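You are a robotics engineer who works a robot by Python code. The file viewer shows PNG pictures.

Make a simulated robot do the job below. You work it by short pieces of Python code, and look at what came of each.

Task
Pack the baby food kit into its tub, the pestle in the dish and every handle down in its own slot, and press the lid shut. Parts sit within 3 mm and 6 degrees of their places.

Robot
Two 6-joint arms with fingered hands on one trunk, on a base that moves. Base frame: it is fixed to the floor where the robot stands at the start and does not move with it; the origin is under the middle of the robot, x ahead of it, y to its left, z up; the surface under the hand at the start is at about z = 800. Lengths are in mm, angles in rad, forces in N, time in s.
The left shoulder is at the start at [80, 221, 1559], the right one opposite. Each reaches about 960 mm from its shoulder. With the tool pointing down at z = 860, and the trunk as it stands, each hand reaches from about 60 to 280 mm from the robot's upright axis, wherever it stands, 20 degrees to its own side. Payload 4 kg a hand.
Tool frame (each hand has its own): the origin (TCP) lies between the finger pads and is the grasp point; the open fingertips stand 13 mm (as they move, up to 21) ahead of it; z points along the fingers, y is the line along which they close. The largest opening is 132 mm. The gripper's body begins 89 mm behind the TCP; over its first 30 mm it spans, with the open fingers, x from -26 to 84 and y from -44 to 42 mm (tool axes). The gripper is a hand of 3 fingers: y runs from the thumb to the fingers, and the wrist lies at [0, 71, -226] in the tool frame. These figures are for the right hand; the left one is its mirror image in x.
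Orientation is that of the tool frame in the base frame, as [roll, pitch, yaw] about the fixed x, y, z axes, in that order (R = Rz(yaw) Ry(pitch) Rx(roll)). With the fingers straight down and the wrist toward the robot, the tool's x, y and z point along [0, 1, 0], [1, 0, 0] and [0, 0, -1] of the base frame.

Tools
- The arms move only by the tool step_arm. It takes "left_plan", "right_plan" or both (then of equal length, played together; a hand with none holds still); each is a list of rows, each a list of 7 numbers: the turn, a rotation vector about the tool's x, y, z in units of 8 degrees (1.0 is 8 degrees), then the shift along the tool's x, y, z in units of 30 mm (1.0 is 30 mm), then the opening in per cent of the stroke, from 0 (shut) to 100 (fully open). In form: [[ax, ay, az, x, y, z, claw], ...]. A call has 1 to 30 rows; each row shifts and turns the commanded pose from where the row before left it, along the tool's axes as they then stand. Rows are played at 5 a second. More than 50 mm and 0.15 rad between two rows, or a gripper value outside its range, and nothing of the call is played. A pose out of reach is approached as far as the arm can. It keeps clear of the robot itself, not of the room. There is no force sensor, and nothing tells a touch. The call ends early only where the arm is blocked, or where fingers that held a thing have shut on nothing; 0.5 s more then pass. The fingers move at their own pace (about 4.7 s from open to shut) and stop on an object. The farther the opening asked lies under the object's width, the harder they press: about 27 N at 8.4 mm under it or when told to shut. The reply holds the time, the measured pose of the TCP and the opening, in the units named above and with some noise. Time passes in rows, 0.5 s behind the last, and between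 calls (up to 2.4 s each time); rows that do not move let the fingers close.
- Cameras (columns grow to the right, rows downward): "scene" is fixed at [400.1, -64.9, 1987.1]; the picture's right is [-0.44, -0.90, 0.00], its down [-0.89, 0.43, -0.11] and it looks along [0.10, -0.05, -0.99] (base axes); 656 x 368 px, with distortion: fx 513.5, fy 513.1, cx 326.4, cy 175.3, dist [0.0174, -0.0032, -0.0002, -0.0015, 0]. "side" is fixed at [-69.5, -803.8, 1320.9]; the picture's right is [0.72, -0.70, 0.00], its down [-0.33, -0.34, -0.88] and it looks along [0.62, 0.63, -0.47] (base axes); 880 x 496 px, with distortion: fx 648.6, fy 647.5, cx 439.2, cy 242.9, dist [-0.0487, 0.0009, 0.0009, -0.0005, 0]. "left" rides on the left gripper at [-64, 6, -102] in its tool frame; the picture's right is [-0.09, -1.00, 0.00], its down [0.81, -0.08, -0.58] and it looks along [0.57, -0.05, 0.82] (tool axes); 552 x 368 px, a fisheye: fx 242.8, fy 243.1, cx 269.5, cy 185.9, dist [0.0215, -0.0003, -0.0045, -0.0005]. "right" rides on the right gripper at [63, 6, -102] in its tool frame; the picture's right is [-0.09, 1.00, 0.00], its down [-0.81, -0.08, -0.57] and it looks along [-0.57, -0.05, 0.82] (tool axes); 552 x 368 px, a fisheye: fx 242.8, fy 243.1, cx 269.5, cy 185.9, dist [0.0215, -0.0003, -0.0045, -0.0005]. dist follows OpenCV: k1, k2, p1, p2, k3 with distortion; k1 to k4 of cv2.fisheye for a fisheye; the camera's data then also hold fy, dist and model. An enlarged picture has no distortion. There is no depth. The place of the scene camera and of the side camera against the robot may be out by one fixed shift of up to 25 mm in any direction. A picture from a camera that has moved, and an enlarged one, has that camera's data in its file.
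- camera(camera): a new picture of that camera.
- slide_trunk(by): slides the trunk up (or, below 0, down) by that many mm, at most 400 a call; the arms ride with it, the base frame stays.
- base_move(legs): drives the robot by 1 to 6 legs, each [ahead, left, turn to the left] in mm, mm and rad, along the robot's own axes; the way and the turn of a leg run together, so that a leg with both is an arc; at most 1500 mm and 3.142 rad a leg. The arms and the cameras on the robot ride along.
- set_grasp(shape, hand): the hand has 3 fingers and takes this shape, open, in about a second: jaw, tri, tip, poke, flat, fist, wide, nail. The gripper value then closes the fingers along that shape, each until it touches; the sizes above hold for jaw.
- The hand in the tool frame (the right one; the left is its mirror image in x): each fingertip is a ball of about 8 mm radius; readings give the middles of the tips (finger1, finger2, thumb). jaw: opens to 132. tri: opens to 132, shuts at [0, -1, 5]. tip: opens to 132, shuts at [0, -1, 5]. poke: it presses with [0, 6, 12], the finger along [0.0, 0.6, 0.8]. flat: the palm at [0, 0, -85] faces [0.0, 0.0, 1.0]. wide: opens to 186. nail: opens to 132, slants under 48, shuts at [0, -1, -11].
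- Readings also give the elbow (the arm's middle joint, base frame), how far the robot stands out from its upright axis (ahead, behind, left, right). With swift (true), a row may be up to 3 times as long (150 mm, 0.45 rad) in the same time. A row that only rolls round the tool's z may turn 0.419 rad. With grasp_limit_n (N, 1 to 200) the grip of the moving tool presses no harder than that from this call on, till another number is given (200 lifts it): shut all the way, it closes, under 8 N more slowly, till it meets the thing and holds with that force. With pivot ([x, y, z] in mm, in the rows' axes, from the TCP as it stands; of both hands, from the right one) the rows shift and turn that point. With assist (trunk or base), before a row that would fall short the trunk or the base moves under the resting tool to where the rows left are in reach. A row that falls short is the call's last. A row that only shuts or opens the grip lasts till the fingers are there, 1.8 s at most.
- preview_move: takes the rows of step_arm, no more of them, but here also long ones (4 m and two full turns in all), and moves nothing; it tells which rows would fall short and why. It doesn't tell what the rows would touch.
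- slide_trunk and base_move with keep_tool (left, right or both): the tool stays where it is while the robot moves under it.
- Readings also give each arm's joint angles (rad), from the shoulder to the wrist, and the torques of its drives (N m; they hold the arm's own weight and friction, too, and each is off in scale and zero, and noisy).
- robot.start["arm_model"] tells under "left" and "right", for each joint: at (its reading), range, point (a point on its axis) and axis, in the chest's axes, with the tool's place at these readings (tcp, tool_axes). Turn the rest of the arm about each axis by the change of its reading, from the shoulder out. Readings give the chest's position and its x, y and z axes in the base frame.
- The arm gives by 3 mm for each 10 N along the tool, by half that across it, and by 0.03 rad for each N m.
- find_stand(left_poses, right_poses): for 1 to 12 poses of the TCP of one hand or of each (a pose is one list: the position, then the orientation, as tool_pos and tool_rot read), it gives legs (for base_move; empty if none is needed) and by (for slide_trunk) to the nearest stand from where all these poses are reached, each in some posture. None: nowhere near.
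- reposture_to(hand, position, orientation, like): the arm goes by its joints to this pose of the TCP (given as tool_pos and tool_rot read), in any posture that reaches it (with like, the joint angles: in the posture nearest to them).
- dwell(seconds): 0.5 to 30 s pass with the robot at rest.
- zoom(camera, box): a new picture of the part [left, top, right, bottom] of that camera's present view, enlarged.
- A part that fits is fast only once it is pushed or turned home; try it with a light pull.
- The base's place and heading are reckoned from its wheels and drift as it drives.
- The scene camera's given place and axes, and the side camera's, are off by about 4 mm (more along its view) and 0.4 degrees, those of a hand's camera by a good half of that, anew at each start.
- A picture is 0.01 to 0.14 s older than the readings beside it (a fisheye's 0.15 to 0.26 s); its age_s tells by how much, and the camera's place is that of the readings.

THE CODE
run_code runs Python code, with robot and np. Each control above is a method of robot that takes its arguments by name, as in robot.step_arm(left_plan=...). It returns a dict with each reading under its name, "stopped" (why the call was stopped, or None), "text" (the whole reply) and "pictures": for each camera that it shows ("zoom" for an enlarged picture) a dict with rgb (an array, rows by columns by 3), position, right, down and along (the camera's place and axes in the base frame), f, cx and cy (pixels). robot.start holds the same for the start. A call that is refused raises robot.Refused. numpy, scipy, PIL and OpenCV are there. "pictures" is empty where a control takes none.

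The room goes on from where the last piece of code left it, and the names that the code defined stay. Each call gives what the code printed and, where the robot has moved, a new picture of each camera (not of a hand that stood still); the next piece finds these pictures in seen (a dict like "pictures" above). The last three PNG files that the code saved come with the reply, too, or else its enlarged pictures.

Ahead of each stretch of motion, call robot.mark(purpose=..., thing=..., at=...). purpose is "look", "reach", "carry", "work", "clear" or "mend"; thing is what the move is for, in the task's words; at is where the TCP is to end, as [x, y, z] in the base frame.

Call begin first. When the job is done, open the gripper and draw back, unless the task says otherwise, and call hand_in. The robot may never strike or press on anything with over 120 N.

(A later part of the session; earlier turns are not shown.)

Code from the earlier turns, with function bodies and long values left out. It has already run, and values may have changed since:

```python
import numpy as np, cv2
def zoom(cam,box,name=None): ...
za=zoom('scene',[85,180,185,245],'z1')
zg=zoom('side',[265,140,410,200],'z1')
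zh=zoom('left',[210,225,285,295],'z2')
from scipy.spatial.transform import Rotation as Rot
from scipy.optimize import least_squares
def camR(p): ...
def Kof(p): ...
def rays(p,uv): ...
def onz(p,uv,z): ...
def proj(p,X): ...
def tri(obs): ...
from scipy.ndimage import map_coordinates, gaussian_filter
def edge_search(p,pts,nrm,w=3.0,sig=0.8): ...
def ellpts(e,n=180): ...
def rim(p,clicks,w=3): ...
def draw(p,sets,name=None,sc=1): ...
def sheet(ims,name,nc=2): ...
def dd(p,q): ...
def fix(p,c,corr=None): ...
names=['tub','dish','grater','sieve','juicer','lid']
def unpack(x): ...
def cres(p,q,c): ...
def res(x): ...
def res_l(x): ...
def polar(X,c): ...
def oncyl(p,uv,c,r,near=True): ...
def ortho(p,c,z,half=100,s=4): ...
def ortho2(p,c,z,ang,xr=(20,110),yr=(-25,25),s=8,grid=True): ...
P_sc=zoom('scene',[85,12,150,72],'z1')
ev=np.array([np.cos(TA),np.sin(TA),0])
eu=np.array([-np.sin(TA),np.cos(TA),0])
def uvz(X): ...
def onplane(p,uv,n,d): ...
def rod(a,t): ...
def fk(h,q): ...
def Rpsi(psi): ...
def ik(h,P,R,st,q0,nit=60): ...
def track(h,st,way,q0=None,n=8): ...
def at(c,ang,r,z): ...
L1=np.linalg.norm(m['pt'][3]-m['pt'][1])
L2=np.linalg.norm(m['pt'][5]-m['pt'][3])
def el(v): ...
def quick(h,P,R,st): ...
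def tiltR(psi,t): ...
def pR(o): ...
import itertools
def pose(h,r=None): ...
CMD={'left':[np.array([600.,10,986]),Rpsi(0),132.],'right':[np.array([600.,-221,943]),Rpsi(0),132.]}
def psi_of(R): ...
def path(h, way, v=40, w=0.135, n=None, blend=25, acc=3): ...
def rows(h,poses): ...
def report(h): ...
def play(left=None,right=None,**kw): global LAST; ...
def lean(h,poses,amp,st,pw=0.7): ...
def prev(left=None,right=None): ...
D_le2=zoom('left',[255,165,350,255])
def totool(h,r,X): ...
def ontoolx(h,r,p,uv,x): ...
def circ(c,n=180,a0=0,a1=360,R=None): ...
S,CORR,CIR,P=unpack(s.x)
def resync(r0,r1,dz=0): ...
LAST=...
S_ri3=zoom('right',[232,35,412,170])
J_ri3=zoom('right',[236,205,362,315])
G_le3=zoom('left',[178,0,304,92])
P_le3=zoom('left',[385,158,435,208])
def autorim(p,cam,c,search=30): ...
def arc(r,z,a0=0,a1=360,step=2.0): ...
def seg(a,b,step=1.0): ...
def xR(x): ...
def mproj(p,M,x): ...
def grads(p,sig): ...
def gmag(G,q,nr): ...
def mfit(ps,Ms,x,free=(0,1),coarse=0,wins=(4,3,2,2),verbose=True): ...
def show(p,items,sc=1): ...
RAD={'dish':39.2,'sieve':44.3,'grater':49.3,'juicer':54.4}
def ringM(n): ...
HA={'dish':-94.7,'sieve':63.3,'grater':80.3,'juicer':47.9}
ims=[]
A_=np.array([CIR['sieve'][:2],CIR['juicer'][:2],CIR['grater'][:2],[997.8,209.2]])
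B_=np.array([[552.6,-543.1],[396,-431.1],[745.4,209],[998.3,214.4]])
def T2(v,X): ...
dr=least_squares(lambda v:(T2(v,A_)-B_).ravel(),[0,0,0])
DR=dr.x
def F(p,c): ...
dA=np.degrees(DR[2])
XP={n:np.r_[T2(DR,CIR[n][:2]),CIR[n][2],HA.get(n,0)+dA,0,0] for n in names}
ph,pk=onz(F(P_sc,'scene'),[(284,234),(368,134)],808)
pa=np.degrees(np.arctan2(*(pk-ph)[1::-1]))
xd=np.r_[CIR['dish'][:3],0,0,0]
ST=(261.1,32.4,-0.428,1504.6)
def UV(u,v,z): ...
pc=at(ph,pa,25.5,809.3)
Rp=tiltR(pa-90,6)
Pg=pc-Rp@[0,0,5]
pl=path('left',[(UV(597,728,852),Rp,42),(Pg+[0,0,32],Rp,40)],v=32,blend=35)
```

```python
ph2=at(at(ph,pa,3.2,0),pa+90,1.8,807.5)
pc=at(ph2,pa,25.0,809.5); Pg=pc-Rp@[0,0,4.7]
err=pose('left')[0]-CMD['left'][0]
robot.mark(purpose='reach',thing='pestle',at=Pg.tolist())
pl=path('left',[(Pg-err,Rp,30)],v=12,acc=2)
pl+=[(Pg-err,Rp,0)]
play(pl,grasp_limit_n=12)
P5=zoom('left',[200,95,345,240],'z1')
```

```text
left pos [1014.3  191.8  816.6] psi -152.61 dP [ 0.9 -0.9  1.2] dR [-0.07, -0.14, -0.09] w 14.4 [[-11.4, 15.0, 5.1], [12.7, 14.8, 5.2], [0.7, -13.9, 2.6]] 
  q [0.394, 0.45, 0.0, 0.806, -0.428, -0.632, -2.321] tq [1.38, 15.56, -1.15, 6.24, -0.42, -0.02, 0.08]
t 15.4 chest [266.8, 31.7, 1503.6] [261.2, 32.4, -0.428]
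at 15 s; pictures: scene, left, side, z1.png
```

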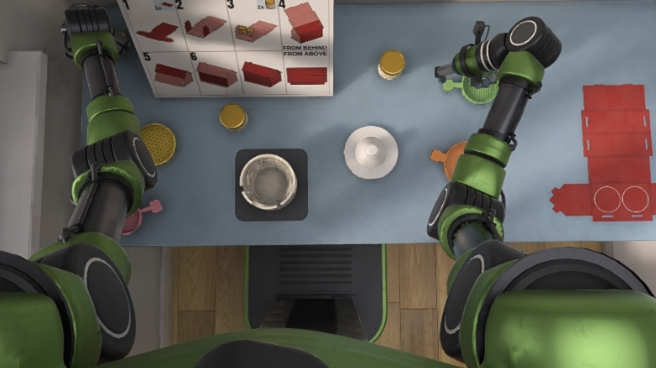

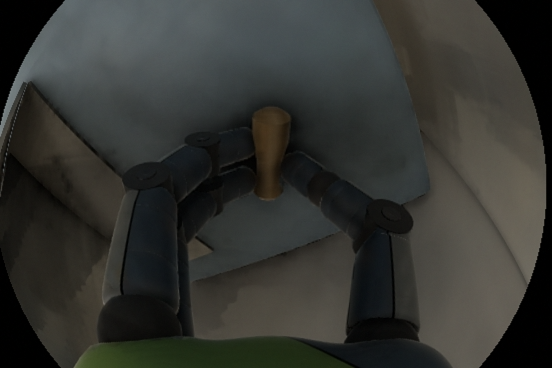

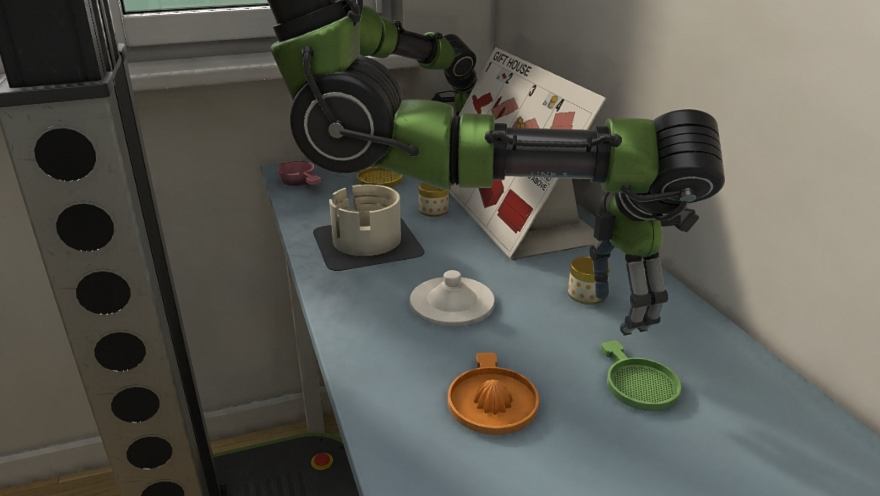

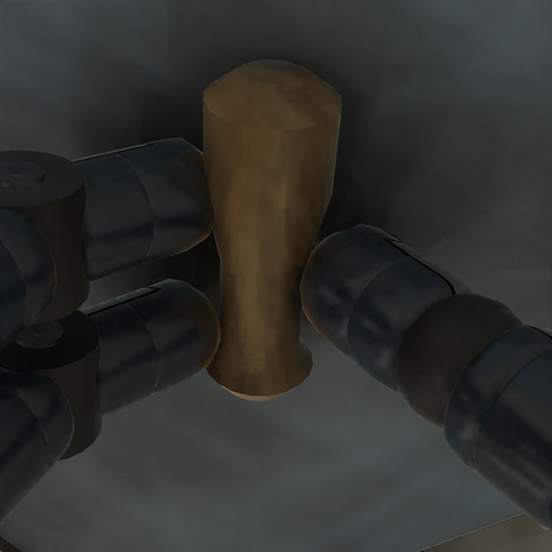

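```python
R3=LAST; p=seen['left']
print('thumb knuckle, dist',ontoolx('left',R3,p,(389,215),-11),ontoolx('left',R3,P5,(462,360),0),'finger dist,knuckle',ontoolx('left',R3,p,(203,138),-21),ontoolx('left',R3,p,(149,174),-23))
dish=XP['dish']; Rd=tiltR(dish[3],-10)
Ph=np.array([dish[0],dish[1],868.])
pl=path('left',[(CMD['left'][0]+[0,0,34],Rp,0),(UV(595,728,852),Rp,0),(Ph,Rd,0)],v=36,blend=35)
print([round(float(quick('left',P,R,ST)[0]),2) for P,R,g in pl])
if prev(pl):
    robot.mark(purpose='carry',thing='pestle',at=[dish[0],dish[1],832]); play(pl)
    D4=zoom('left',[190,70,360,240],'z1')
```

```text
thumb knuckle, dist [-11.  -42.4 -42.7] [  0.  -25.1 -13.2] finger dist,knuckle [-21.   30.6 -13. ] [-23.   40.5 -45.2]
[0.27, 0.4, 0.68, 0.92, 1.16, 1.08, 1.0, 0.93, 0.85, 0.78, 0.71, 0.65, 0.6, 0.57, 0.55]
15 every row is in reach
left fingertips at the last pose, as now bent (base frame): [[602.0, 320.0, 864.0], [626.0, 319.0, 860.0], [616.0, 348.0, 864.0]]
left pos [616.3 333.3 867.5] psi -94.21 dP [ 1.8 -0.2 -0.5] dR [-0.16, -0.19, -0.0] w 13.9 [[-11.4, 15.0, 5.1], [12.7, 14.8, 5.2], [-0.2, -15.0, 3.0]] 
  q [0.702, -0.401, 0.0, 1.927, -0.71, -1.442, -1.913] tq [1.01, 0.86, -0.75, 6.75, -0.72, -0.39, -0.03]
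t 19.1 chest [264.4, 31.3, 1504.1] [261.1, 32.4, -0.428]
at 19 s; pictures: scene, left, side, z1.png
```

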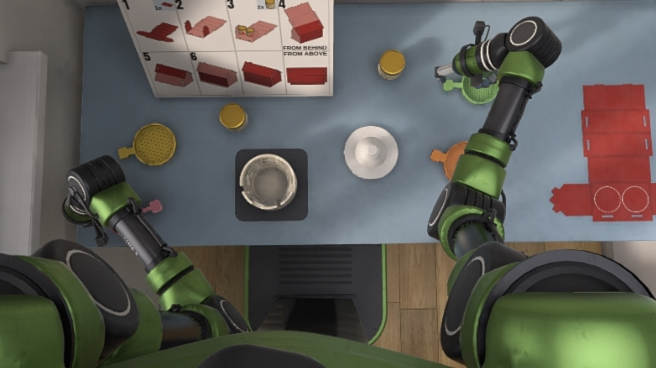

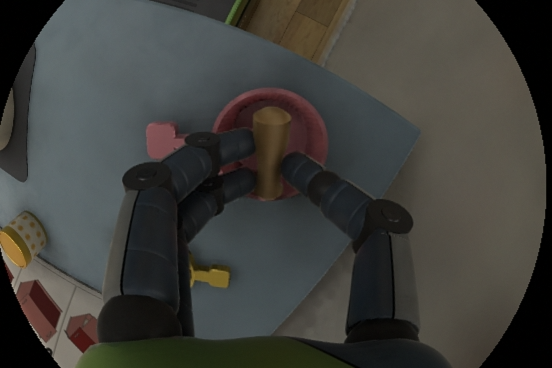

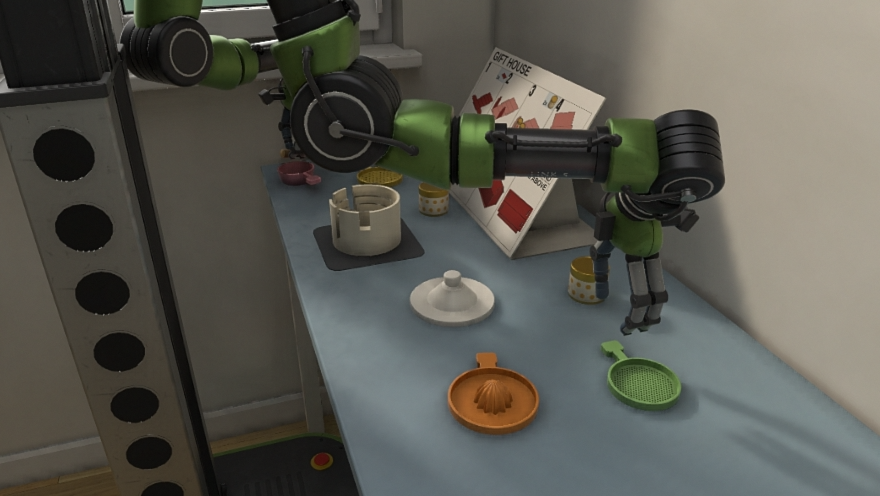

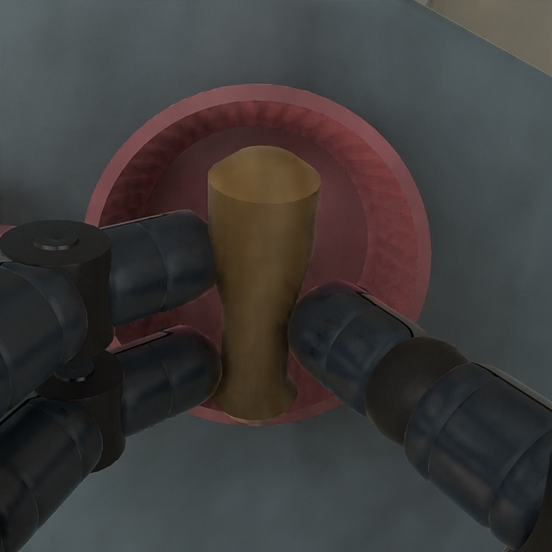

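```python
xd=mfit([F(D4,'left')],ringM('dish'),XP['dish'],coarse=5); xd=mfit([F(D4,'left')],ringM('dish'),xd,free=(0,1,2))
def handpts(w):
    d=(w-14)/2; out=[]
    for x in(-12,12):
        ch=[((x,15+d,5),8.5),((x,31+d*.85,-12.5),9.5),((x,41+d*.7,-45),11)]
        for (a,ra),(b,rb) in zip(ch,ch[1:]):
            for t in np.linspace(0,1,8): out.append(np.r_[np.array(a)*(1-t)+np.array(b)*t,ra*(1-t)+rb*t])
        for sx in(-9,9):
            for an in np.radians(np.arange(0,360,20)): out.append([x+sx,31+d*.85+9.5*np.cos(an),-12.5+9.5*np.sin(an),0])
    ch=[((0,-15-d,3.5),8.5),((0,-25.5-d*.9,-13),9.5),((0,-42.5-d*.7,-43),11)]
    for (a,ra),(b,rb) in zip(ch,ch[1:]):
        for t in np.linspace(0,1,8): out.append(np.r_[np.array(a)*(1-t)+np.array(b)*t,ra*(1-t)+rb*t])
    return np.array(out)
dpts=np.concatenate([arc(r,z,step=3)[:,:3] for r,z in [(39.2,0),(36.2,0),(35.2,-4),(34.2,-8),(33.2,-12),(32.2,-16)]])+xd[:3]
HP=handpts(23)
def clear(P,R,HP,pts):
    X=HP[:,:3]@R.T+P; return (np.linalg.norm(X[:,None]-pts[None],axis=2).min(1)-HP[:,3]).min()
for t,rx in [(-10,0),(-10,-10),(-10,10),(0,0),(0,-10)]:
    R=tiltR(dish[3],t)@rod([1,0,0],np.radians(rx))
    for z in (822,825,828,831):
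        b=max((clear(np.r_[xd[:2],z]+Rpsi(dish[3])@[dx,dy,0],R,HP,dpts),dx,dy) for dx in(-2,0,2) for dy in range(-10,1,1))
        print(t,rx,z,np.round(b,1))
```

```text
fit [613.35, 333.52, 828.51, -94.21, 0.0, 0.0] n [232] mad px 0.4
fit [613.33, 333.45, 829.43, -94.21, 0.0, 0.0] n [233] mad px 0.2
-10 0 822 [-5. -2. -5.]
-10 0 825 [-3.1 -2.  -4. ]
-10 0 828 [-1.1 -2.  -4. ]
-10 0 831 [ 0.9 -2.  -4. ]
-10 -10 822 [-5.3  0.   0. ]
-10 -10 825 [-3.7 -2.   0. ]
-10 -10 828 [-1.7 -2.   0. ]
-10 -10 831 [ 0.4 -2.   0. ]
-10 10 822 [-5.2 -2.  -9. ]
-10 10 825 [-3.8 -2.  -9. ]
-10 10 828 [-2.3 -2.  -9. ]
-10 10 831 [-1.1 -2.  -9. ]
0 0 822 [-4.1  0.  -4. ]
0 0 825 [-2.4  0.  -3. ]
0 0 828 [-0.5  0.  -3. ]
0 0 831 [ 1.5  0.  -3. ]
0 -10 822 [-5.2  2.   0. ]
0 -10 825 [-3.6  0.   0. ]
0 -10 828 [-1.6  0.   0. ]
0 -10 831 [0.5 0.  0. ]
at 19 s; pictures: none, as the robot has not moved
```

```python
XP['dish']=xd; dish=xd
err=pose('left')[0]-CMD['left'][0]
Pr=np.r_[xd[:2],831.]+Rpsi(dish[3])@[-2,-3.5,0]
Pc=Pr-err*[1,1,0]
robot.mark(purpose='carry',thing='pestle',at=Pr.tolist())
play(path('left',[(Pc,Rd,0)],v=12,acc=2))
robot.mark(purpose='clear',thing='pestle',at=(Pr+[0,0,20]).tolist())
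play([(Pc,Rd,23)])
D5=zoom('left',[170,70,380,260],'z1')
```

```text
left pos [610.7 338.  829.4] psi -94.22 dP [ 1.   0.7 -1.6] dR [-0.08, 0.09, -0.01] w 13.9 [[-11.4, 15.0, 5.1], [12.7, 14.8, 5.2], [-0.2, -15.0, 3.0]] 
  q [0.723, -0.386, 0.0, 1.801, -0.726, -1.349, -1.861] tq [0.86, 0.59, -0.47, 6.67, -0.79, -0.31, 0.0]
t 20.7 chest [264.5, 31.3, 1504.1] [261.1, 32.4, -0.428]
left pos [610.5 337.9 829.4] psi -94.22 dP [ 0.8  0.6 -1.6] dR [-0.08, 0.09, -0.01] w 21.2 [[-11.6, 18.9, 4.3], [12.0, 19.1, 4.6], [0.2, -18.9, 3.9]] 
  q [0.723, -0.386, 0.0, 1.803, -0.726, -1.349, -1.861] tq [1.09, 0.73, -1.21, 6.34, -0.51, -0.5, -0.05]
t 21.7 chest [264.4, 31.3, 1504.1] [261.1, 32.4, -0.428]
at 22 s; pictures: scene, left, side, z1.png
```

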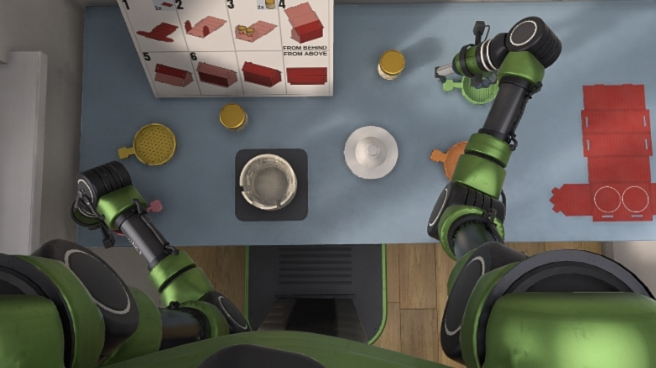

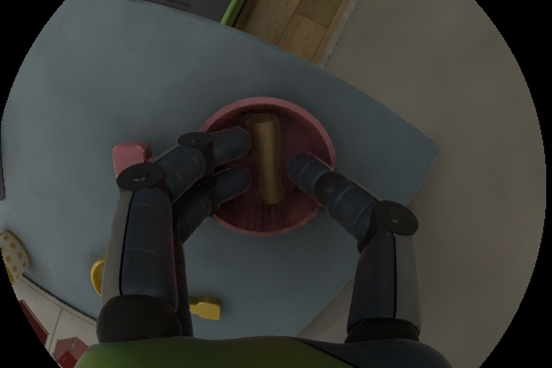

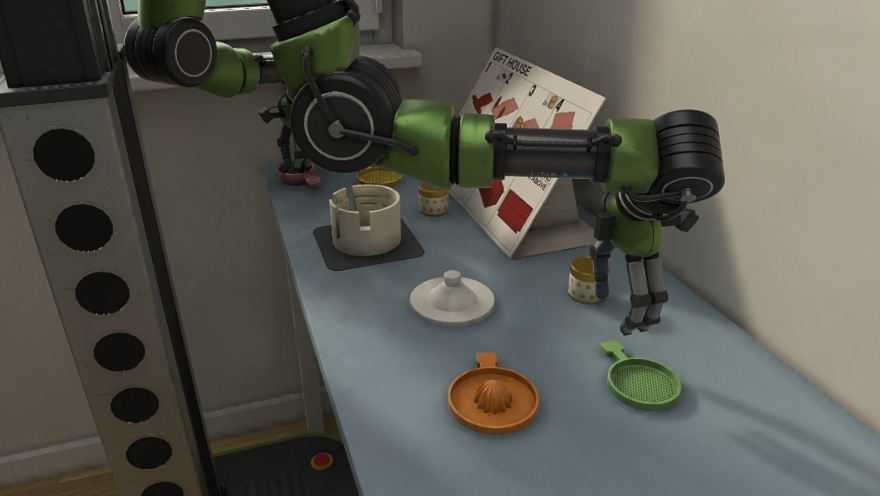

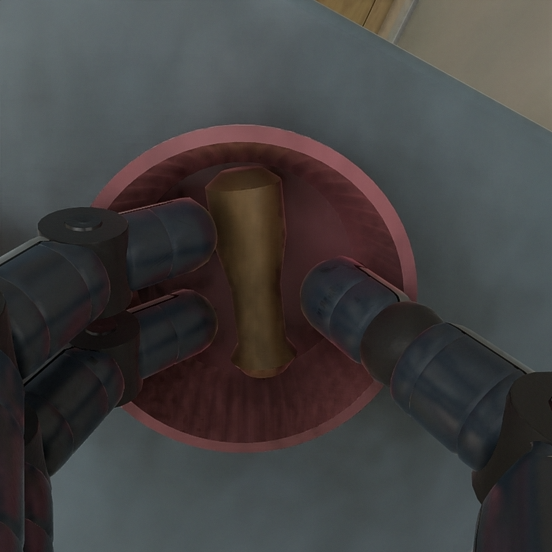

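```python
xd=mfit([F(D5,'left')],ringM('dish'),XP['dish'],free=(0,1,2),coarse=2); XP['dish']=xd
Rg=Rpsi(xd[3]); Pg=at(xd,xd[3],61,829)
robot.mark(purpose='reach',thing='dish',at=Pg.tolist())
pl=path('left',[(CMD['left'][0]+[0,0,26],Rd,25),(Pg+[0,0,27],Rg,60)],v=14,acc=2,blend=14)
play(pl)
D6=zoom('left',[200,60,440,260],'z1')
xd=mfit([F(D6,'left')],ringM('dish'),XP['dish'],free=(0,1,2),coarse=2)
sheet([ortho2(F(D6,'left'),xd,xd[2],xd[3],(-45,100),(-45,45),8)],'z2',1)
```

```text
fit [613.97, 333.69, 829.15, -94.21, 0.0, 0.0] n [262] mad px 0.2
left pos [611.  332.7 855. ] psi -94.3 dP [ 1.5 59.8 -1. ] dR [0.36, 9.11, -0.12] w 36.9 [[-11.8, 26.7, 5.3], [12.4, 26.8, 5.1], [0.0, -27.2, 3.9]] 
  q [0.71, -0.414, 0.0, 1.897, -0.709, -1.395, -1.885] tq [1.08, 0.84, -0.57, 7.27, -0.51, -0.38, -0.04]
t 23.0 chest [264.5, 31.3, 1504.1] [261.1, 32.4, -0.428]
fit [613.61, 333.1, 828.94, -94.21, 0.0, 0.0] n [252] mad px 0.2
at 23 s; pictures: scene, left, side, z1.png, z2.png
```

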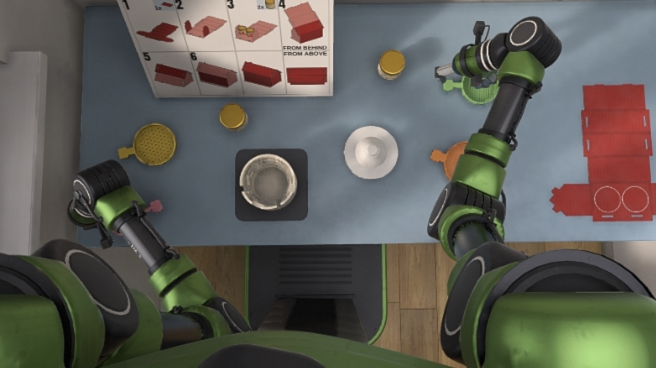

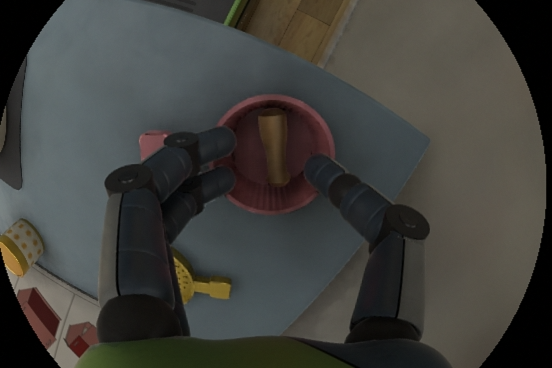

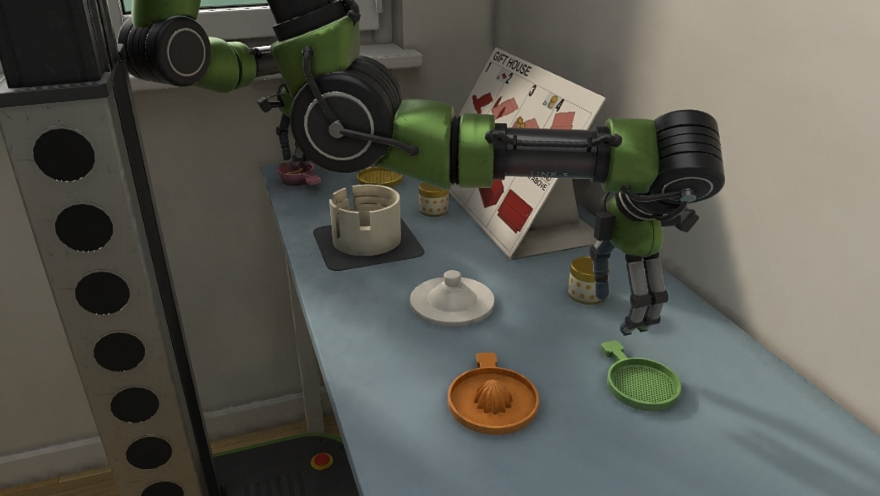

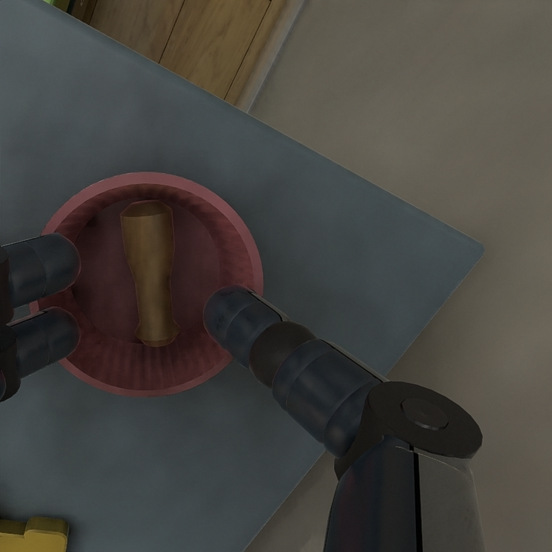

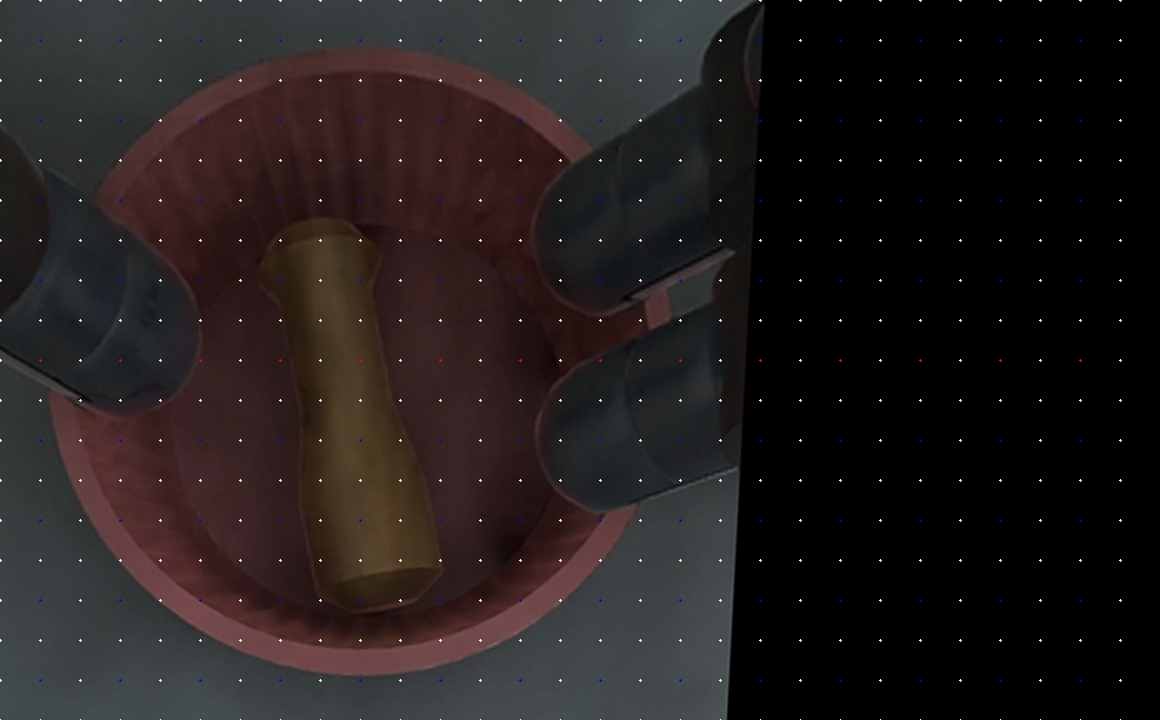

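```python
print(LAST['text']); print([k for k in LAST]); print([p[0].round(1).tolist() for p in pl])
```

```text
time_s: 23.0
left_tool_pos: [611.0, 332.7, 855.0]
left_tool_rot: [3.136, 0.159, -0.076]
left_gripper_width: 36.9
left_shape: jaw
left_fingertips: [[-11.8, 26.7, 5.3], [12.4, 26.8, 5.1], [0.0, -27.2, 3.9]]
left_joint angles: [0.71, -0.414, 0.0, 1.897, -0.709, -1.395, -1.885]
left_joint torques: [1.08, 0.84, -0.57, 7.27, -0.51, -0.38, -0.04]
left_elbow: [313.9, 169.4, 1144.8]
left hand out of reach, approached as far as the arm can: row 4 (row 4: the arm would meet the robot's body; short by 12.0 mm and 0.035 rad)
right_tool_pos: [575.3, -482.1, 882.1]
right_tool_rot: [3.141, 0.0, -0.463]
right_gripper_width: 61.4
right_shape: jaw
right_fingertips: [[12.3, 39.1, 5.0], [-11.7, 38.9, 5.2], [-0.1, -40.4, 3.8]]
right_joint angles: [0.426, 0.202, 0.0, 1.374, 0.663, -1.824, 1.265]
right_joint torques: [-0.3, 11.95, 1.28, 4.49, 0.59, -0.29, -0.05]
right_elbow: [314.7, -284.7, 1146.0]
left joints allow a turn about the tool's z of: [0.0, -0.873]
trunk travel left (down, up): [-756.0, 84.0]
robot x, y, heading: [261.1, 32.4, -0.428]
stands out: [587.0, 290.0, 487.0, 472.0]
chest position: [264.5, 31.3, 1504.1]
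chest axes: [[0.9089, -0.417, -0.0014], [0.417, 0.9089, 0.0003], [0.0012, -0.0008, 1.0]]
['stopped', 'text', 'time_s', 'left_tool_pos', 'left_tool_rot', 'left_gripper_width', 'left_shape', 'left_fingertips', 'left_joint angles', 'left_joint torques', 'left_elbow', 'left hand out of reach, approached as far as the arm can', 'right_tool_pos', 'right_tool_rot', 'right_gripper_width', 'right_shape', 'right_fingertips', 'right_joint angles', 'right_joint torques', 'right_elbow', "left joints allow a turn about the tool's z of", 'trunk travel left (down, up)', 'robot x, y, heading', 'stands out', 'chest position', 'chest axes', 'pictures']
[[609.7, 337.3, 837.5], [609.7, 336.5, 849.4], [609.7, 330.1, 855.8], [609.7, 318.1, 856.7], [609.6, 305.1, 856.5], [609.6, 292.2, 856.3], [609.5, 279.3, 856.1], [609.5, 272.9, 856.0]]
at 23 s; pictures: none, as the robot has not moved
```

```python
def elbow_clear(h,P,R,st):
    W=np.array(P)+R@[0,71,-226]; Rb=rod([0,0,1],st[2]); o=np.array([st[0],st[1],st[3]]); Sh=o+Rb@[81,221 if h=='left' else -221,0]
    d=W-Sh; D=min(np.linalg.norm(d),L1+L2-1); r=np.hypot(d[0],d[1]); az=np.arctan2(d[1],d[0])
    e=np.arctan2(d[2],r)-np.arccos((L1**2+D**2-L2**2)/(2*L1*D)); El=Rb.T@(Sh+L1*np.array([np.cos(az)*np.cos(e),np.sin(az)*np.cos(e),np.sin(e)])-o)
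    return np.hypot(max(El[0]+9,0),El[1])-147
T=XP['tub']; SL={'dish':0,'sieve':-100,'grater':50,'juicer':-50}
def ga(n): return XP[n][3]
pL=[(P,Rpsi(a)) for P,a in [(at(XP['dish'],ga('dish'),61,829),ga('dish')),(at(XP['dish'],ga('dish'),61,900),ga('dish')),(at(T,180,61,940),-180),(at(T,180,61,838),-180),
      (at(XP['grater'],80,66,880),-100),(at(XP['grater'],80,66,814),-100),(np.array([630,110,930.]),-25),(np.array([560,20,925.]),15),(at(T,230,66,915),50),(at(T,230,66,868),50)]]
pR_=[(P,Rpsi(a)) for P,a in [(at(XP['sieve'],63,63,814),-117),(at(XP['sieve'],63,63,882),-117),(at(T,80,63,915),-100),(at(T,80,63,855),-100),(at(XP['juicer'],48,68,814),-132),(at(XP['juicer'],48,68,880),-132),(at(T,130,68,915),-50),(at(T,130,68,882),-50),(at(XP['lid'],0,0,850),-100),(at(T,0,0,950),-100)]]
best=[]
for x,y,th in itertools.product(range(80,261,20),range(0,161,20),(-.428,-.3,-.15)):
    for zt in (1504,1540,1580):
        st=(x,y,th,zt)
        a=min(min(quick('left',P,R,st)[0],elbow_clear('left',P,R,st)/200) for P,R in pL); b=min(min(quick('right',P,R,st)[0],elbow_clear('right',P,R,st)/200) for P,R in pR_)
        best.append((float(round(min(a,b),2)),float(round(a,2)),float(round(b,2)),st))
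best.sort(reverse=True); print(*best[:10],sep='\n'); print(*[b for b in best if b[3][3]==1504][:5],sep='\n')
for st in (ST,best[0][3]):
    print([(round(float(quick('left',P,R,st)[0]),2),round(float(elbow_clear('left',P,R,st)))) for P,R in pL]); print([(round(float(quick('right',P,R,st)[0]),2),round(float(elbow_clear('right',P,R,st)))) for P,R in pR_])
def p6(P,R): return [float(v) for v in np.r_[P,Rot.from_matrix(R).as_euler('xyz')]]
print(robot.find_stand(left_poses=[p6(*p) for p in pL],right_poses=[p6(*p) for p in pR_])['text'])
```

```text
(-0.19, -0.19, -0.04, (160, 0, -0.15, 1580))
(-0.19, -0.19, -0.13, (160, 20, -0.15, 1580))
(-0.19, -0.19, -0.13, (140, 0, -0.15, 1580))
(-0.2, -0.2, 0.06, (180, 0, -0.15, 1580))
(-0.2, -0.2, -0.04, (180, 20, -0.15, 1580))
(-0.2, -0.2, -0.13, (180, 40, -0.15, 1580))
(-0.21, -0.21, -0.05, (200, 40, -0.15, 1580))
(-0.21, -0.21, -0.15, (260, 100, -0.15, 1580))
(-0.21, -0.21, -0.15, (200, 60, -0.15, 1580))
(-0.21, -0.21, -0.18, (220, 80, -0.15, 1580))
(-0.3, -0.3, -0.22, (80, 60, -0.15, 1504))
(-0.31, -0.31, -0.12, (80, 40, -0.15, 1504))
(-0.32, -0.32, 0.07, (80, 0, -0.15, 1504))
(-0.32, -0.32, -0.02, (80, 20, -0.15, 1504))
(-0.32, -0.32, -0.21, (100, 80, -0.15, 1504))
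[(0.29, 10), (0.29, 4), (0.29, 212), (0.39, 202), (0.52, 74), (0.67, 81), (-0.45, 77), (-0.08, 95), (0.55, 137), (0.55, 135)]
[(0.38, 205), (0.2, 190), (0.76, 83), (0.86, 81), (0.39, 49), (0.25, 41), (0.25, 80), (0.32, 80), (0.34, 78), (0.6, 102)]
[(0.73, 103), (0.56, 90), (0.64, 143), (0.64, 125), (0.43, 195), (-0.06, 249), (-0.19, 134), (-0.03, 102), (0.45, 91), (0.56, 91)]
[(-0.04, 282), (0.46, 224), (0.97, 78), (0.68, 77), (0.67, 69), (0.52, 47), (0.44, 77), (0.52, 77), (0.58, 86), (0.8, 88)]
legs: None
by: None
at 23 s; pictures: scene, side
```

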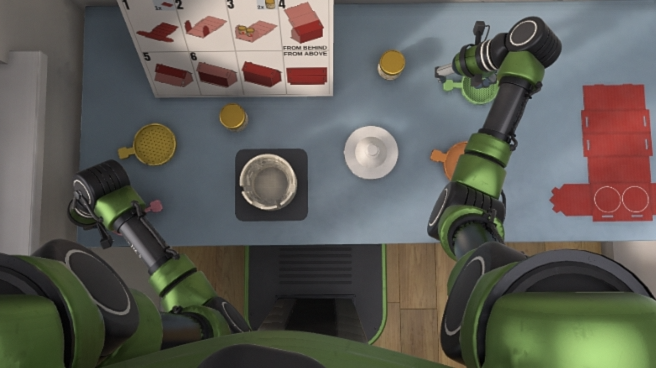

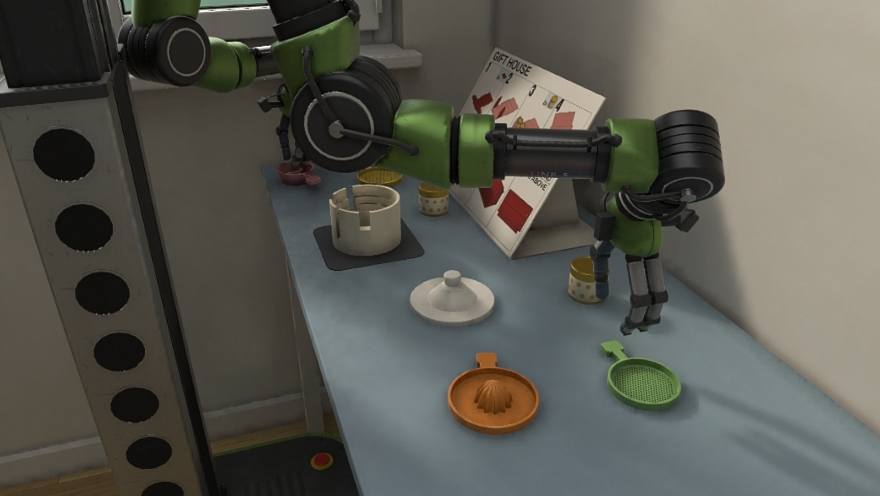

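```python
pL2=pL[:6]+pL[8:]
for p in pL2: print('L',p[0].round(0),robot.find_stand(left_poses=[p6(*p)])['text'].replace('\n',' '))
for p in pR_: print('R',p[0].round(0),robot.find_stand(right_poses=[p6(*p)])['text'].replace('\n',' '))
print(robot.find_stand(left_poses=[p6(*p) for p in pL2],right_poses=[p6(*p) for p in pR_])['text'])
best=[]
for x,y,th in itertools.product(range(120,261,20),range(-40,121,20),(-.428,-.3,-.15)):
    for zt in (1504,1540,1580):
        st=(x,y,th,zt)
        a=min(min(quick('left',P,R,st)[0],elbow_clear('left',P,R,st)/200) for P,R in pL2); b=min(min(quick('right',P,R,st)[0],elbow_clear('right',P,R,st)/200) for P,R in pR_)
        best.append((float(round(min(a,b),2)),float(round(a,2)),float(round(b,2)),st))
best.sort(reverse=True); print(*best[:10],sep='\n'); print(*[b for b in best if b[3][2]==-.428][:5],sep='\n')
```

```text
L [609. 273. 829.] legs: [[0.0, 75.0, 0.0]] by: 0.0
L [609. 273. 900.] legs: [[0.0, 75.0, 0.0]] by: 0.0
L [485.   2. 940.] legs: [] by: 0.0
L [485.   2. 838.] legs: [] by: 0.0
L [757. 275. 880.] legs: [] by: 0.0
L [757. 275. 814.] legs: [] by: 0.0
L [503. -49. 915.] legs: [] by: 0.0
L [503. -49. 868.] legs: [] by: 0.0
R [ 581. -488.  814.] legs: [[0.0, -75.0, 0.0]] by: -100.0
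R [ 581. -488.  882.] legs: [[75.0, 0.0, 0.0]] by: 0.0
R [557.  64. 915.] legs: [] by: 0.0
R [557.  64. 855.] legs: [] by: 0.0
R [ 441. -381.  814.] legs: [] by: 0.0
R [ 441. -381.  880.] legs: [] by: 0.0
R [502.  54. 915.] legs: [] by: 0.0
R [502.  54. 882.] legs: [] by: 0.0
R [ 517. -241.  850.] legs: [] by: 0.0
R [546.   2. 950.] legs: [] by: 0.0
legs: [[0.0, 0.0, 0.262]]
by: 0.0
(0.27, 0.3, 0.27, (160, -40, -0.3, 1540))
(0.26, 0.29, 0.26, (160, 0, -0.3, 1504))
(0.25, 0.28, 0.25, (180, 0, -0.3, 1504))
(0.25, 0.25, 0.28, (160, -20, -0.3, 1504))
(0.24, 0.29, 0.24, (180, 20, -0.3, 1504))
(0.24, 0.27, 0.24, (180, -20, -0.3, 1540))
(0.24, 0.26, 0.24, (140, 0, -0.15, 1504))
(0.24, 0.26, 0.24, (140, 0, -0.3, 1504))
(0.23, 0.34, 0.23, (220, 60, -0.15, 1540))
(0.23, 0.32, 0.23, (160, 20, -0.3, 1504))
(0.22, 0.22, 0.25, (160, -20, -0.428, 1504))
(0.19, 0.19, 0.23, (140, -40, -0.428, 1504))
(0.18, 0.22, 0.18, (160, 0, -0.428, 1504))
(0.18, 0.18, 0.2, (180, 20, -0.428, 1504))
(0.18, 0.18, 0.18, (220, 60, -0.428, 1504))
at 23 s; pictures: scene, side
```

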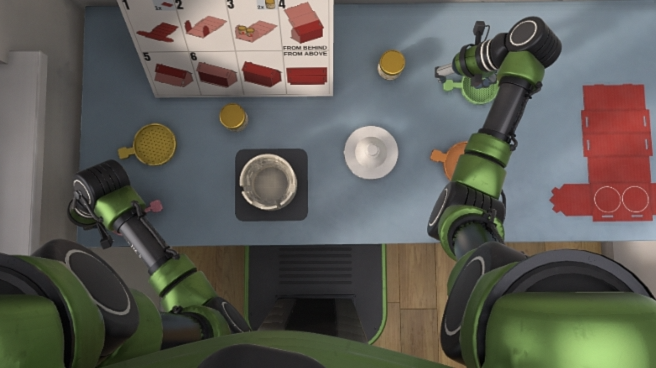

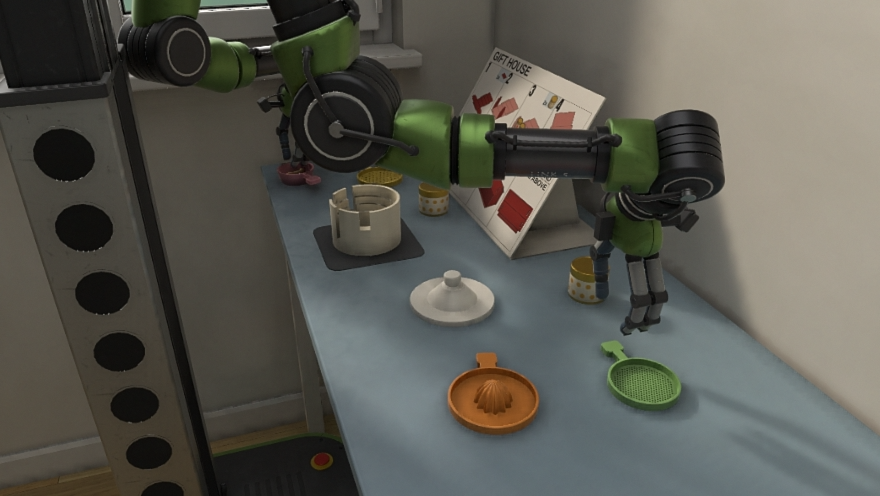

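```python
def play(left=None,right=None,**kw):
    global LAST
    pl={h:p for h,p in (('left',left),('right',right)) if p}
    n=max(len(p) for p in pl.values())
    for h in pl: pl[h]=list(pl[h])+[pl[h][-1]]*(n-len(pl[h]))
    for i in range(0,n,30):
        plans={h+'_plan':rows(h,p[i:i+30]) for h,p in pl.items()}
        t=robot.preview_move(**plans)['text']
        if 'fall short' in t: raise RuntimeError('not played: '+t)
        LAST=robot.step_arm(**plans,**kw)
        for h,p in pl.items(): CMD[h]=list(p[i:i+30][-1])
        if LAST['stopped'] or 'out of reach' in LAST['text']: raise RuntimeError('STOPPED '+str(LAST['stopped'])+LAST['text'])
    for h in pl: report(h)
    return LAST
robot.mark(purpose='reach',thing='dish',at=Pg.tolist())
LAST=robot.base_move(legs=[[-64,-55,0.135]],keep_tool='both'); print(LAST['stopped'],LAST['text'])
for h in CMD: P_,R_=pose(h); CMD[h][0]=P_; CMD[h][1]=R_
CMD['left'][2]=37
ST=(*LAST['robot x, y, heading'],LAST['chest position'][2])
```

```text
None time_s: 25.8
left_tool_pos: [612.9, 330.1, 854.4]
left_tool_rot: [3.138, 0.156, -0.08]
left_gripper_width: 36.9
left_shape: jaw
left_fingertips: [[-11.8, 26.7, 5.3], [12.4, 26.8, 5.1], [0.0, -27.2, 3.9]]
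left_joint angles: [0.51, -0.15, 0.0, 1.686, -0.709, -1.475, -1.868]
left_joint torques: [1.41, 6.01, -1.0, 6.92, -0.57, -0.49, -0.07]
left_elbow: [307.8, 186.0, 1129.0]
right_tool_pos: [573.3, -482.7, 881.7]
right_tool_rot: [-3.139, 0.001, -0.466]
right_gripper_width: 61.4
right_shape: jaw
right_fingertips: [[12.3, 39.1, 5.0], [-11.7, 38.9, 5.2], [-0.1, -40.4, 3.8]]
right_joint angles: [0.443, 0.239, 0.0, 1.326, 0.682, -1.744, 1.354]
right_joint torques: [0.06, 12.27, 1.31, 4.32, 0.67, -0.26, -0.14]
right_elbow: [288.2, -318.5, 1148.9]
trunk travel left (down, up): [-757.0, 83.0]
robot x, y, heading: [184.3, 5.1, -0.297]
stands out: [604.0, 290.0, 508.0, 486.0]
chest position: [185.7, 2.2, 1502.9]
chest axes: [[0.9557, -0.2945, -0.0017], [0.2945, 0.9557, 0.0003], [0.0015, -0.0008, 1.0]]
at 26 s; pictures: scene, side
```

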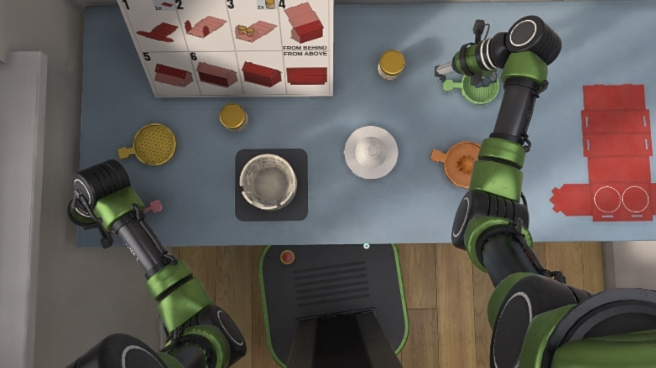

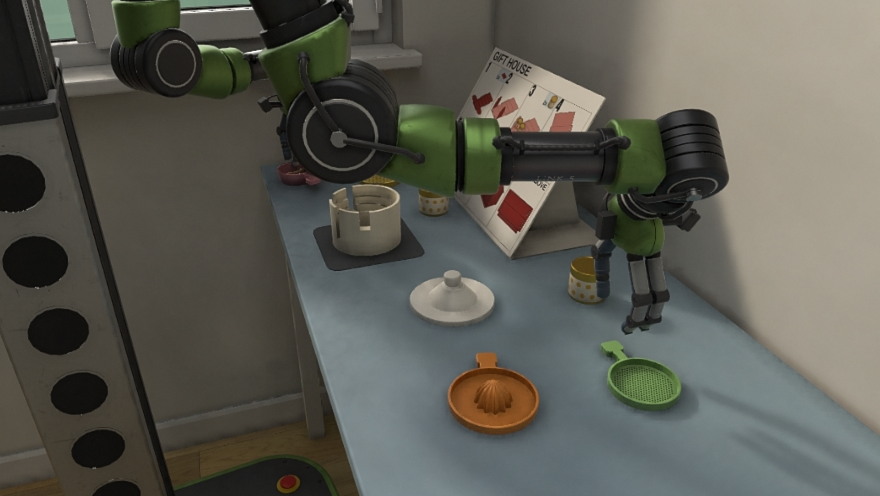

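```python
D7=zoom('left',[190,70,360,240]); S7=zoom('right',[232,35,412,170]); J7=zoom('right',[236,205,362,315])
B_=[]
for n,c,p in [('dish','left',D7),('sieve','right',S7),('juicer','right',J7)]:
    x=mfit([F(p,c)],ringM(n),XP[n],coarse=7); x=mfit([F(p,c)],ringM(n),x,free=(0,1,2)); B_.append(x[:3])
B_=np.array(B_); A_=np.array([CIR[n][:2] for n in('dish','sieve','juicer')])
dr=least_squares(lambda v:(T2(v,A_)-B_[:,:2]).ravel(),[0,0,0]); DR=dr.x; dA=np.degrees(DR[2]); print(DR,dA,dr.fun)
XP={n:np.r_[T2(DR,CIR[n][:2]),CIR[n][2],HA.get(n,0)+dA,0,0] for n in names}; XP['tub'][3]=180.3+dA
for n,b in zip(('dish','sieve','juicer'),B_): XP[n][:3]=b
xd=XP['dish']; Rg=Rpsi(xd[3]); Pg=at(xd,xd[3],61,829)
robot.mark(purpose='reach',thing='dish',at=Pg.tolist())
play(path('left',[(Pg+[0,0,25],Rg,60)],v=20,acc=2))
D8=zoom('left',[205,60,425,260],'z1')
xd=mfit([F(D8,'left')],ringM('dish'),XP['dish'],free=(0,1,2),coarse=2)
sheet([ortho2(F(D8,'left'),xd,xd[2],xd[3],(-45,100),(-45,45),8)],'z2',1)
```

```text
fit [612.65, 331.22, 829.15, -94.21, 0.0, 0.0] n [159] mad px 0.48
fit [612.78, 331.48, 827.68, -94.21, 0.0, 0.0] n [257] mad px 0.2
fit [549.13, -544.25, 810.04, 63.79, 0.0, 0.0] n [296] mad px 0.4
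fit [549.2, -544.2, 810.36, 63.79, 0.0, 0.0] n [293] mad px 0.2
fit [393.11, -431.52, 809.87, 48.39, 0.0, 0.0] n [360] mad px 0.4
fit [393.44, -431.64, 810.14, 48.39, 0.0, 0.0] n [360] mad px 0.4
[ 1.3 -2.4  0. ] 0.3972287602523978 [ 0.3  1.2  0.  -0.3 -0.3 -0.9]
left pos [607.6 270.2 852.9] psi -94.35 dP [-0.6 -0.4 -1.1] dR [0.09, -0.06, -0.05] w 59.5 [[-11.8, 38.3, 5.1], [11.6, 38.8, 4.6], [-0.1, -39.4, 3.8]] 
  q [0.335, -0.274, 0.0, 1.801, -0.7, -1.463, -1.627] tq [1.18, 2.72, -1.13, 7.05, -0.57, -0.32, 0.03]
fit [613.74, 328.21, 828.36, -94.3, 0.0, 0.0] n [306] mad px 0.21
at 27 s; pictures: scene, left, side, z1.png, z2.png
```

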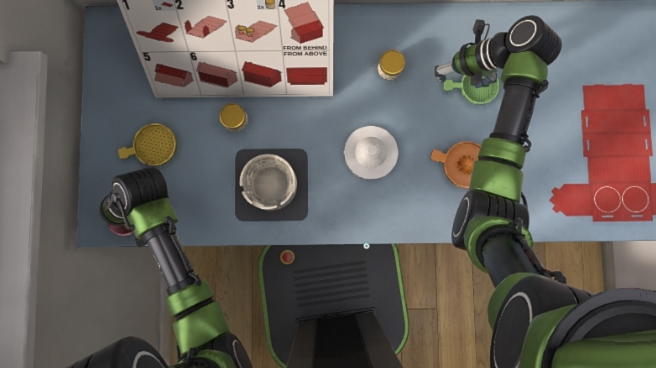

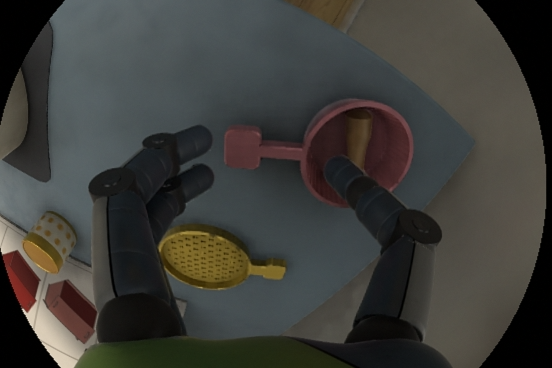

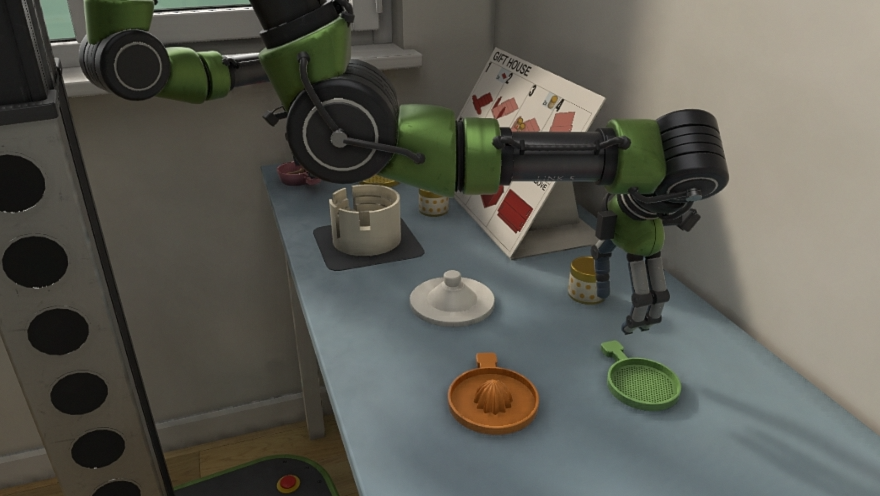

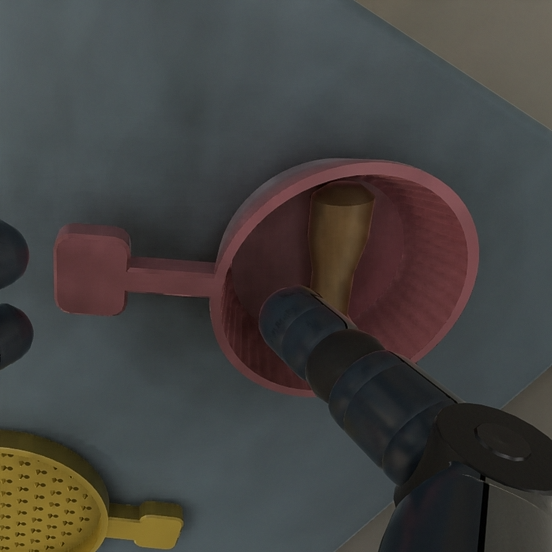

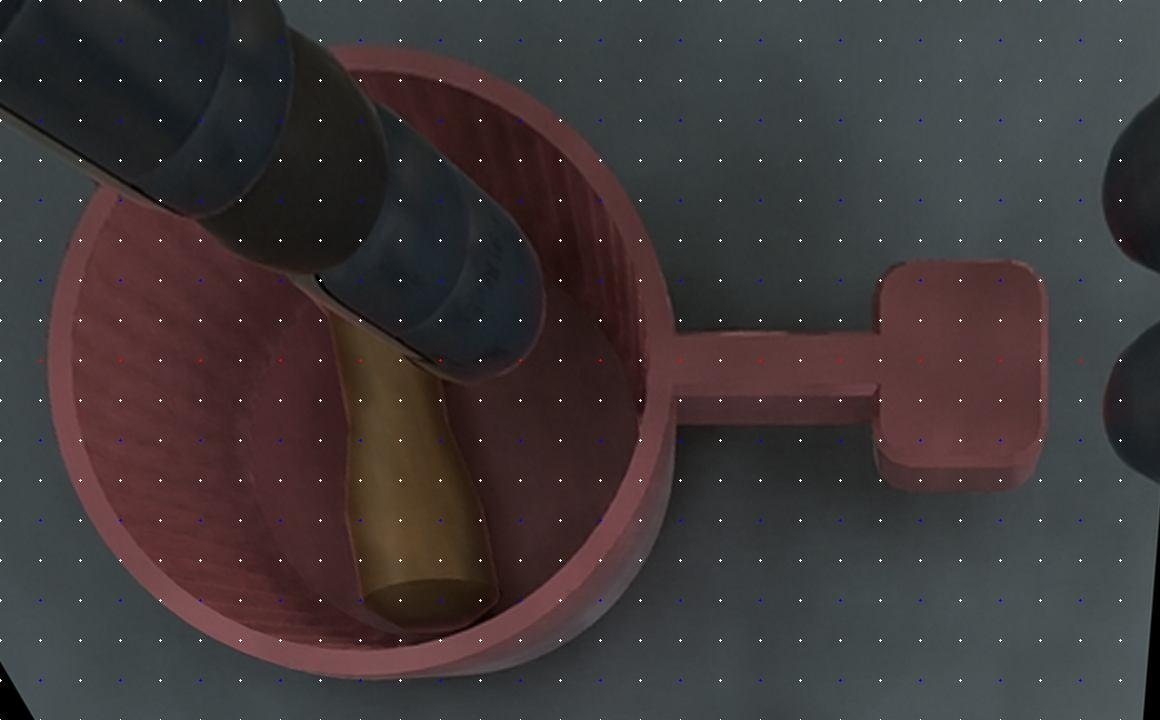

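```python
def ballM(p,c,r=8):
    d=c-p['position']; D=np.linalg.norm(d); d/=D; a=np.cross(d,[0,0,1]); a/=np.linalg.norm(a); b=np.cross(d,a)
    rr=r*np.sqrt(1-r*r/D/D); cc=c-d*r*r/D; t=np.radians(np.arange(0,360,5))[:,None]
    return np.c_[cc+rr*(a*np.cos(t)+b*np.sin(t)),-a*np.sin(t)+b*np.cos(t)]
def tips(h,r=None):
    r=r or LAST; P,R=pose(h,r); return np.array(r[h+'_fingertips'])@R.T+P
ims=[]
for h,box in [('left',[170,90,370,230]),('right',[170,90,380,230])]:
    p=F(zoom(h,box),h); print(h,totool(h,LAST,p['position']))
    ims.append(show(p,[(ballM(p,c),np.zeros(6)) for c in tips(h)],2)[300:800])
sheet(ims,'z1',1)
zz=zoom('side',[265,140,410,200]); 
print(mfit([fix(zz,'side')],ringM('dish'),np.r_[CIR['dish'][:3],0,0,0],coarse=3)-mfit([fix(zg,'side')],ringM('dish'),np.r_[CIR['dish'][:3],0,0,0]))
G8=zoom('left',[150,205,295,310]); x=mfit([F(G8,'left')],ringM('grater'),XP['grater'],free=(0,1,2),coarse=4); print(x-XP['grater'])
print(LAST['text'])
```

```text
left [ -65.1    6.9 -106. ]
right [  64.3    5.2 -100.6]
fit [612.85, 330.53, 828.51, 0.0, 0.0, 0.0] n [210] mad px 0.2
fit [614.08, 330.86, 828.51, 0.0, 0.0, 0.0] n [353] mad px 0.2
[-1.2 -0.3  0.   0.   0.   0. ]
fit [744.51, 203.92, 812.85, 80.7, 0.0, 0.0] n [276] mad px 0.52
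[ 0.8 -4.9  1.9  0.   0.   0. ]
time_s: 27.0
left_tool_pos: [607.6, 270.2, 852.9]
left_tool_rot: [-3.14, -0.001, -0.076]
left_gripper_width: 59.5
left_shape: jaw
left_fingertips: [[-11.8, 38.3, 5.1], [11.6, 38.8, 4.6], [-0.1, -39.4, 3.8]]
left_joint angles: [0.335, -0.274, 0.0, 1.801, -0.7, -1.463, -1.627]
left_joint torques: [1.18, 2.72, -1.13, 7.05, -0.57, -0.32, 0.03]
left_elbow: [260.7, 190.9, 1131.8]
right_tool_pos: [573.6, -482.7, 881.5]
right_tool_rot: [-3.139, 0.001, -0.466]
right_gripper_width: 61.4
right_shape: jaw
right_fingertips: [[12.3, 39.1, 5.0], [-11.7, 38.9, 5.2], [-0.1, -40.4, 3.8]]
right_joint angles: [0.443, 0.241, 0.0, 1.325, 0.682, -1.744, 1.354]
right_joint torques: [-0.43, 12.17, 0.96, 4.58, 0.52, -0.23, -0.12]
right_elbow: [288.2, -318.5, 1148.9]
left joints allow a turn about the tool's z of: [1.047, -0.873]
trunk travel left (down, up): [-757.0, 83.0]
robot x, y, heading: [184.4, 5.1, -0.297]
stands out: [604.0, 290.0, 454.0, 486.0]
chest position: [185.7, 2.3, 1502.9]
chest axes: [[0.9557, -0.2944, -0.0017], [0.2944, 0.9557, 0.0003], [0.0015, -0.0008, 1.0]]
at 27 s; pictures: z1.png
```

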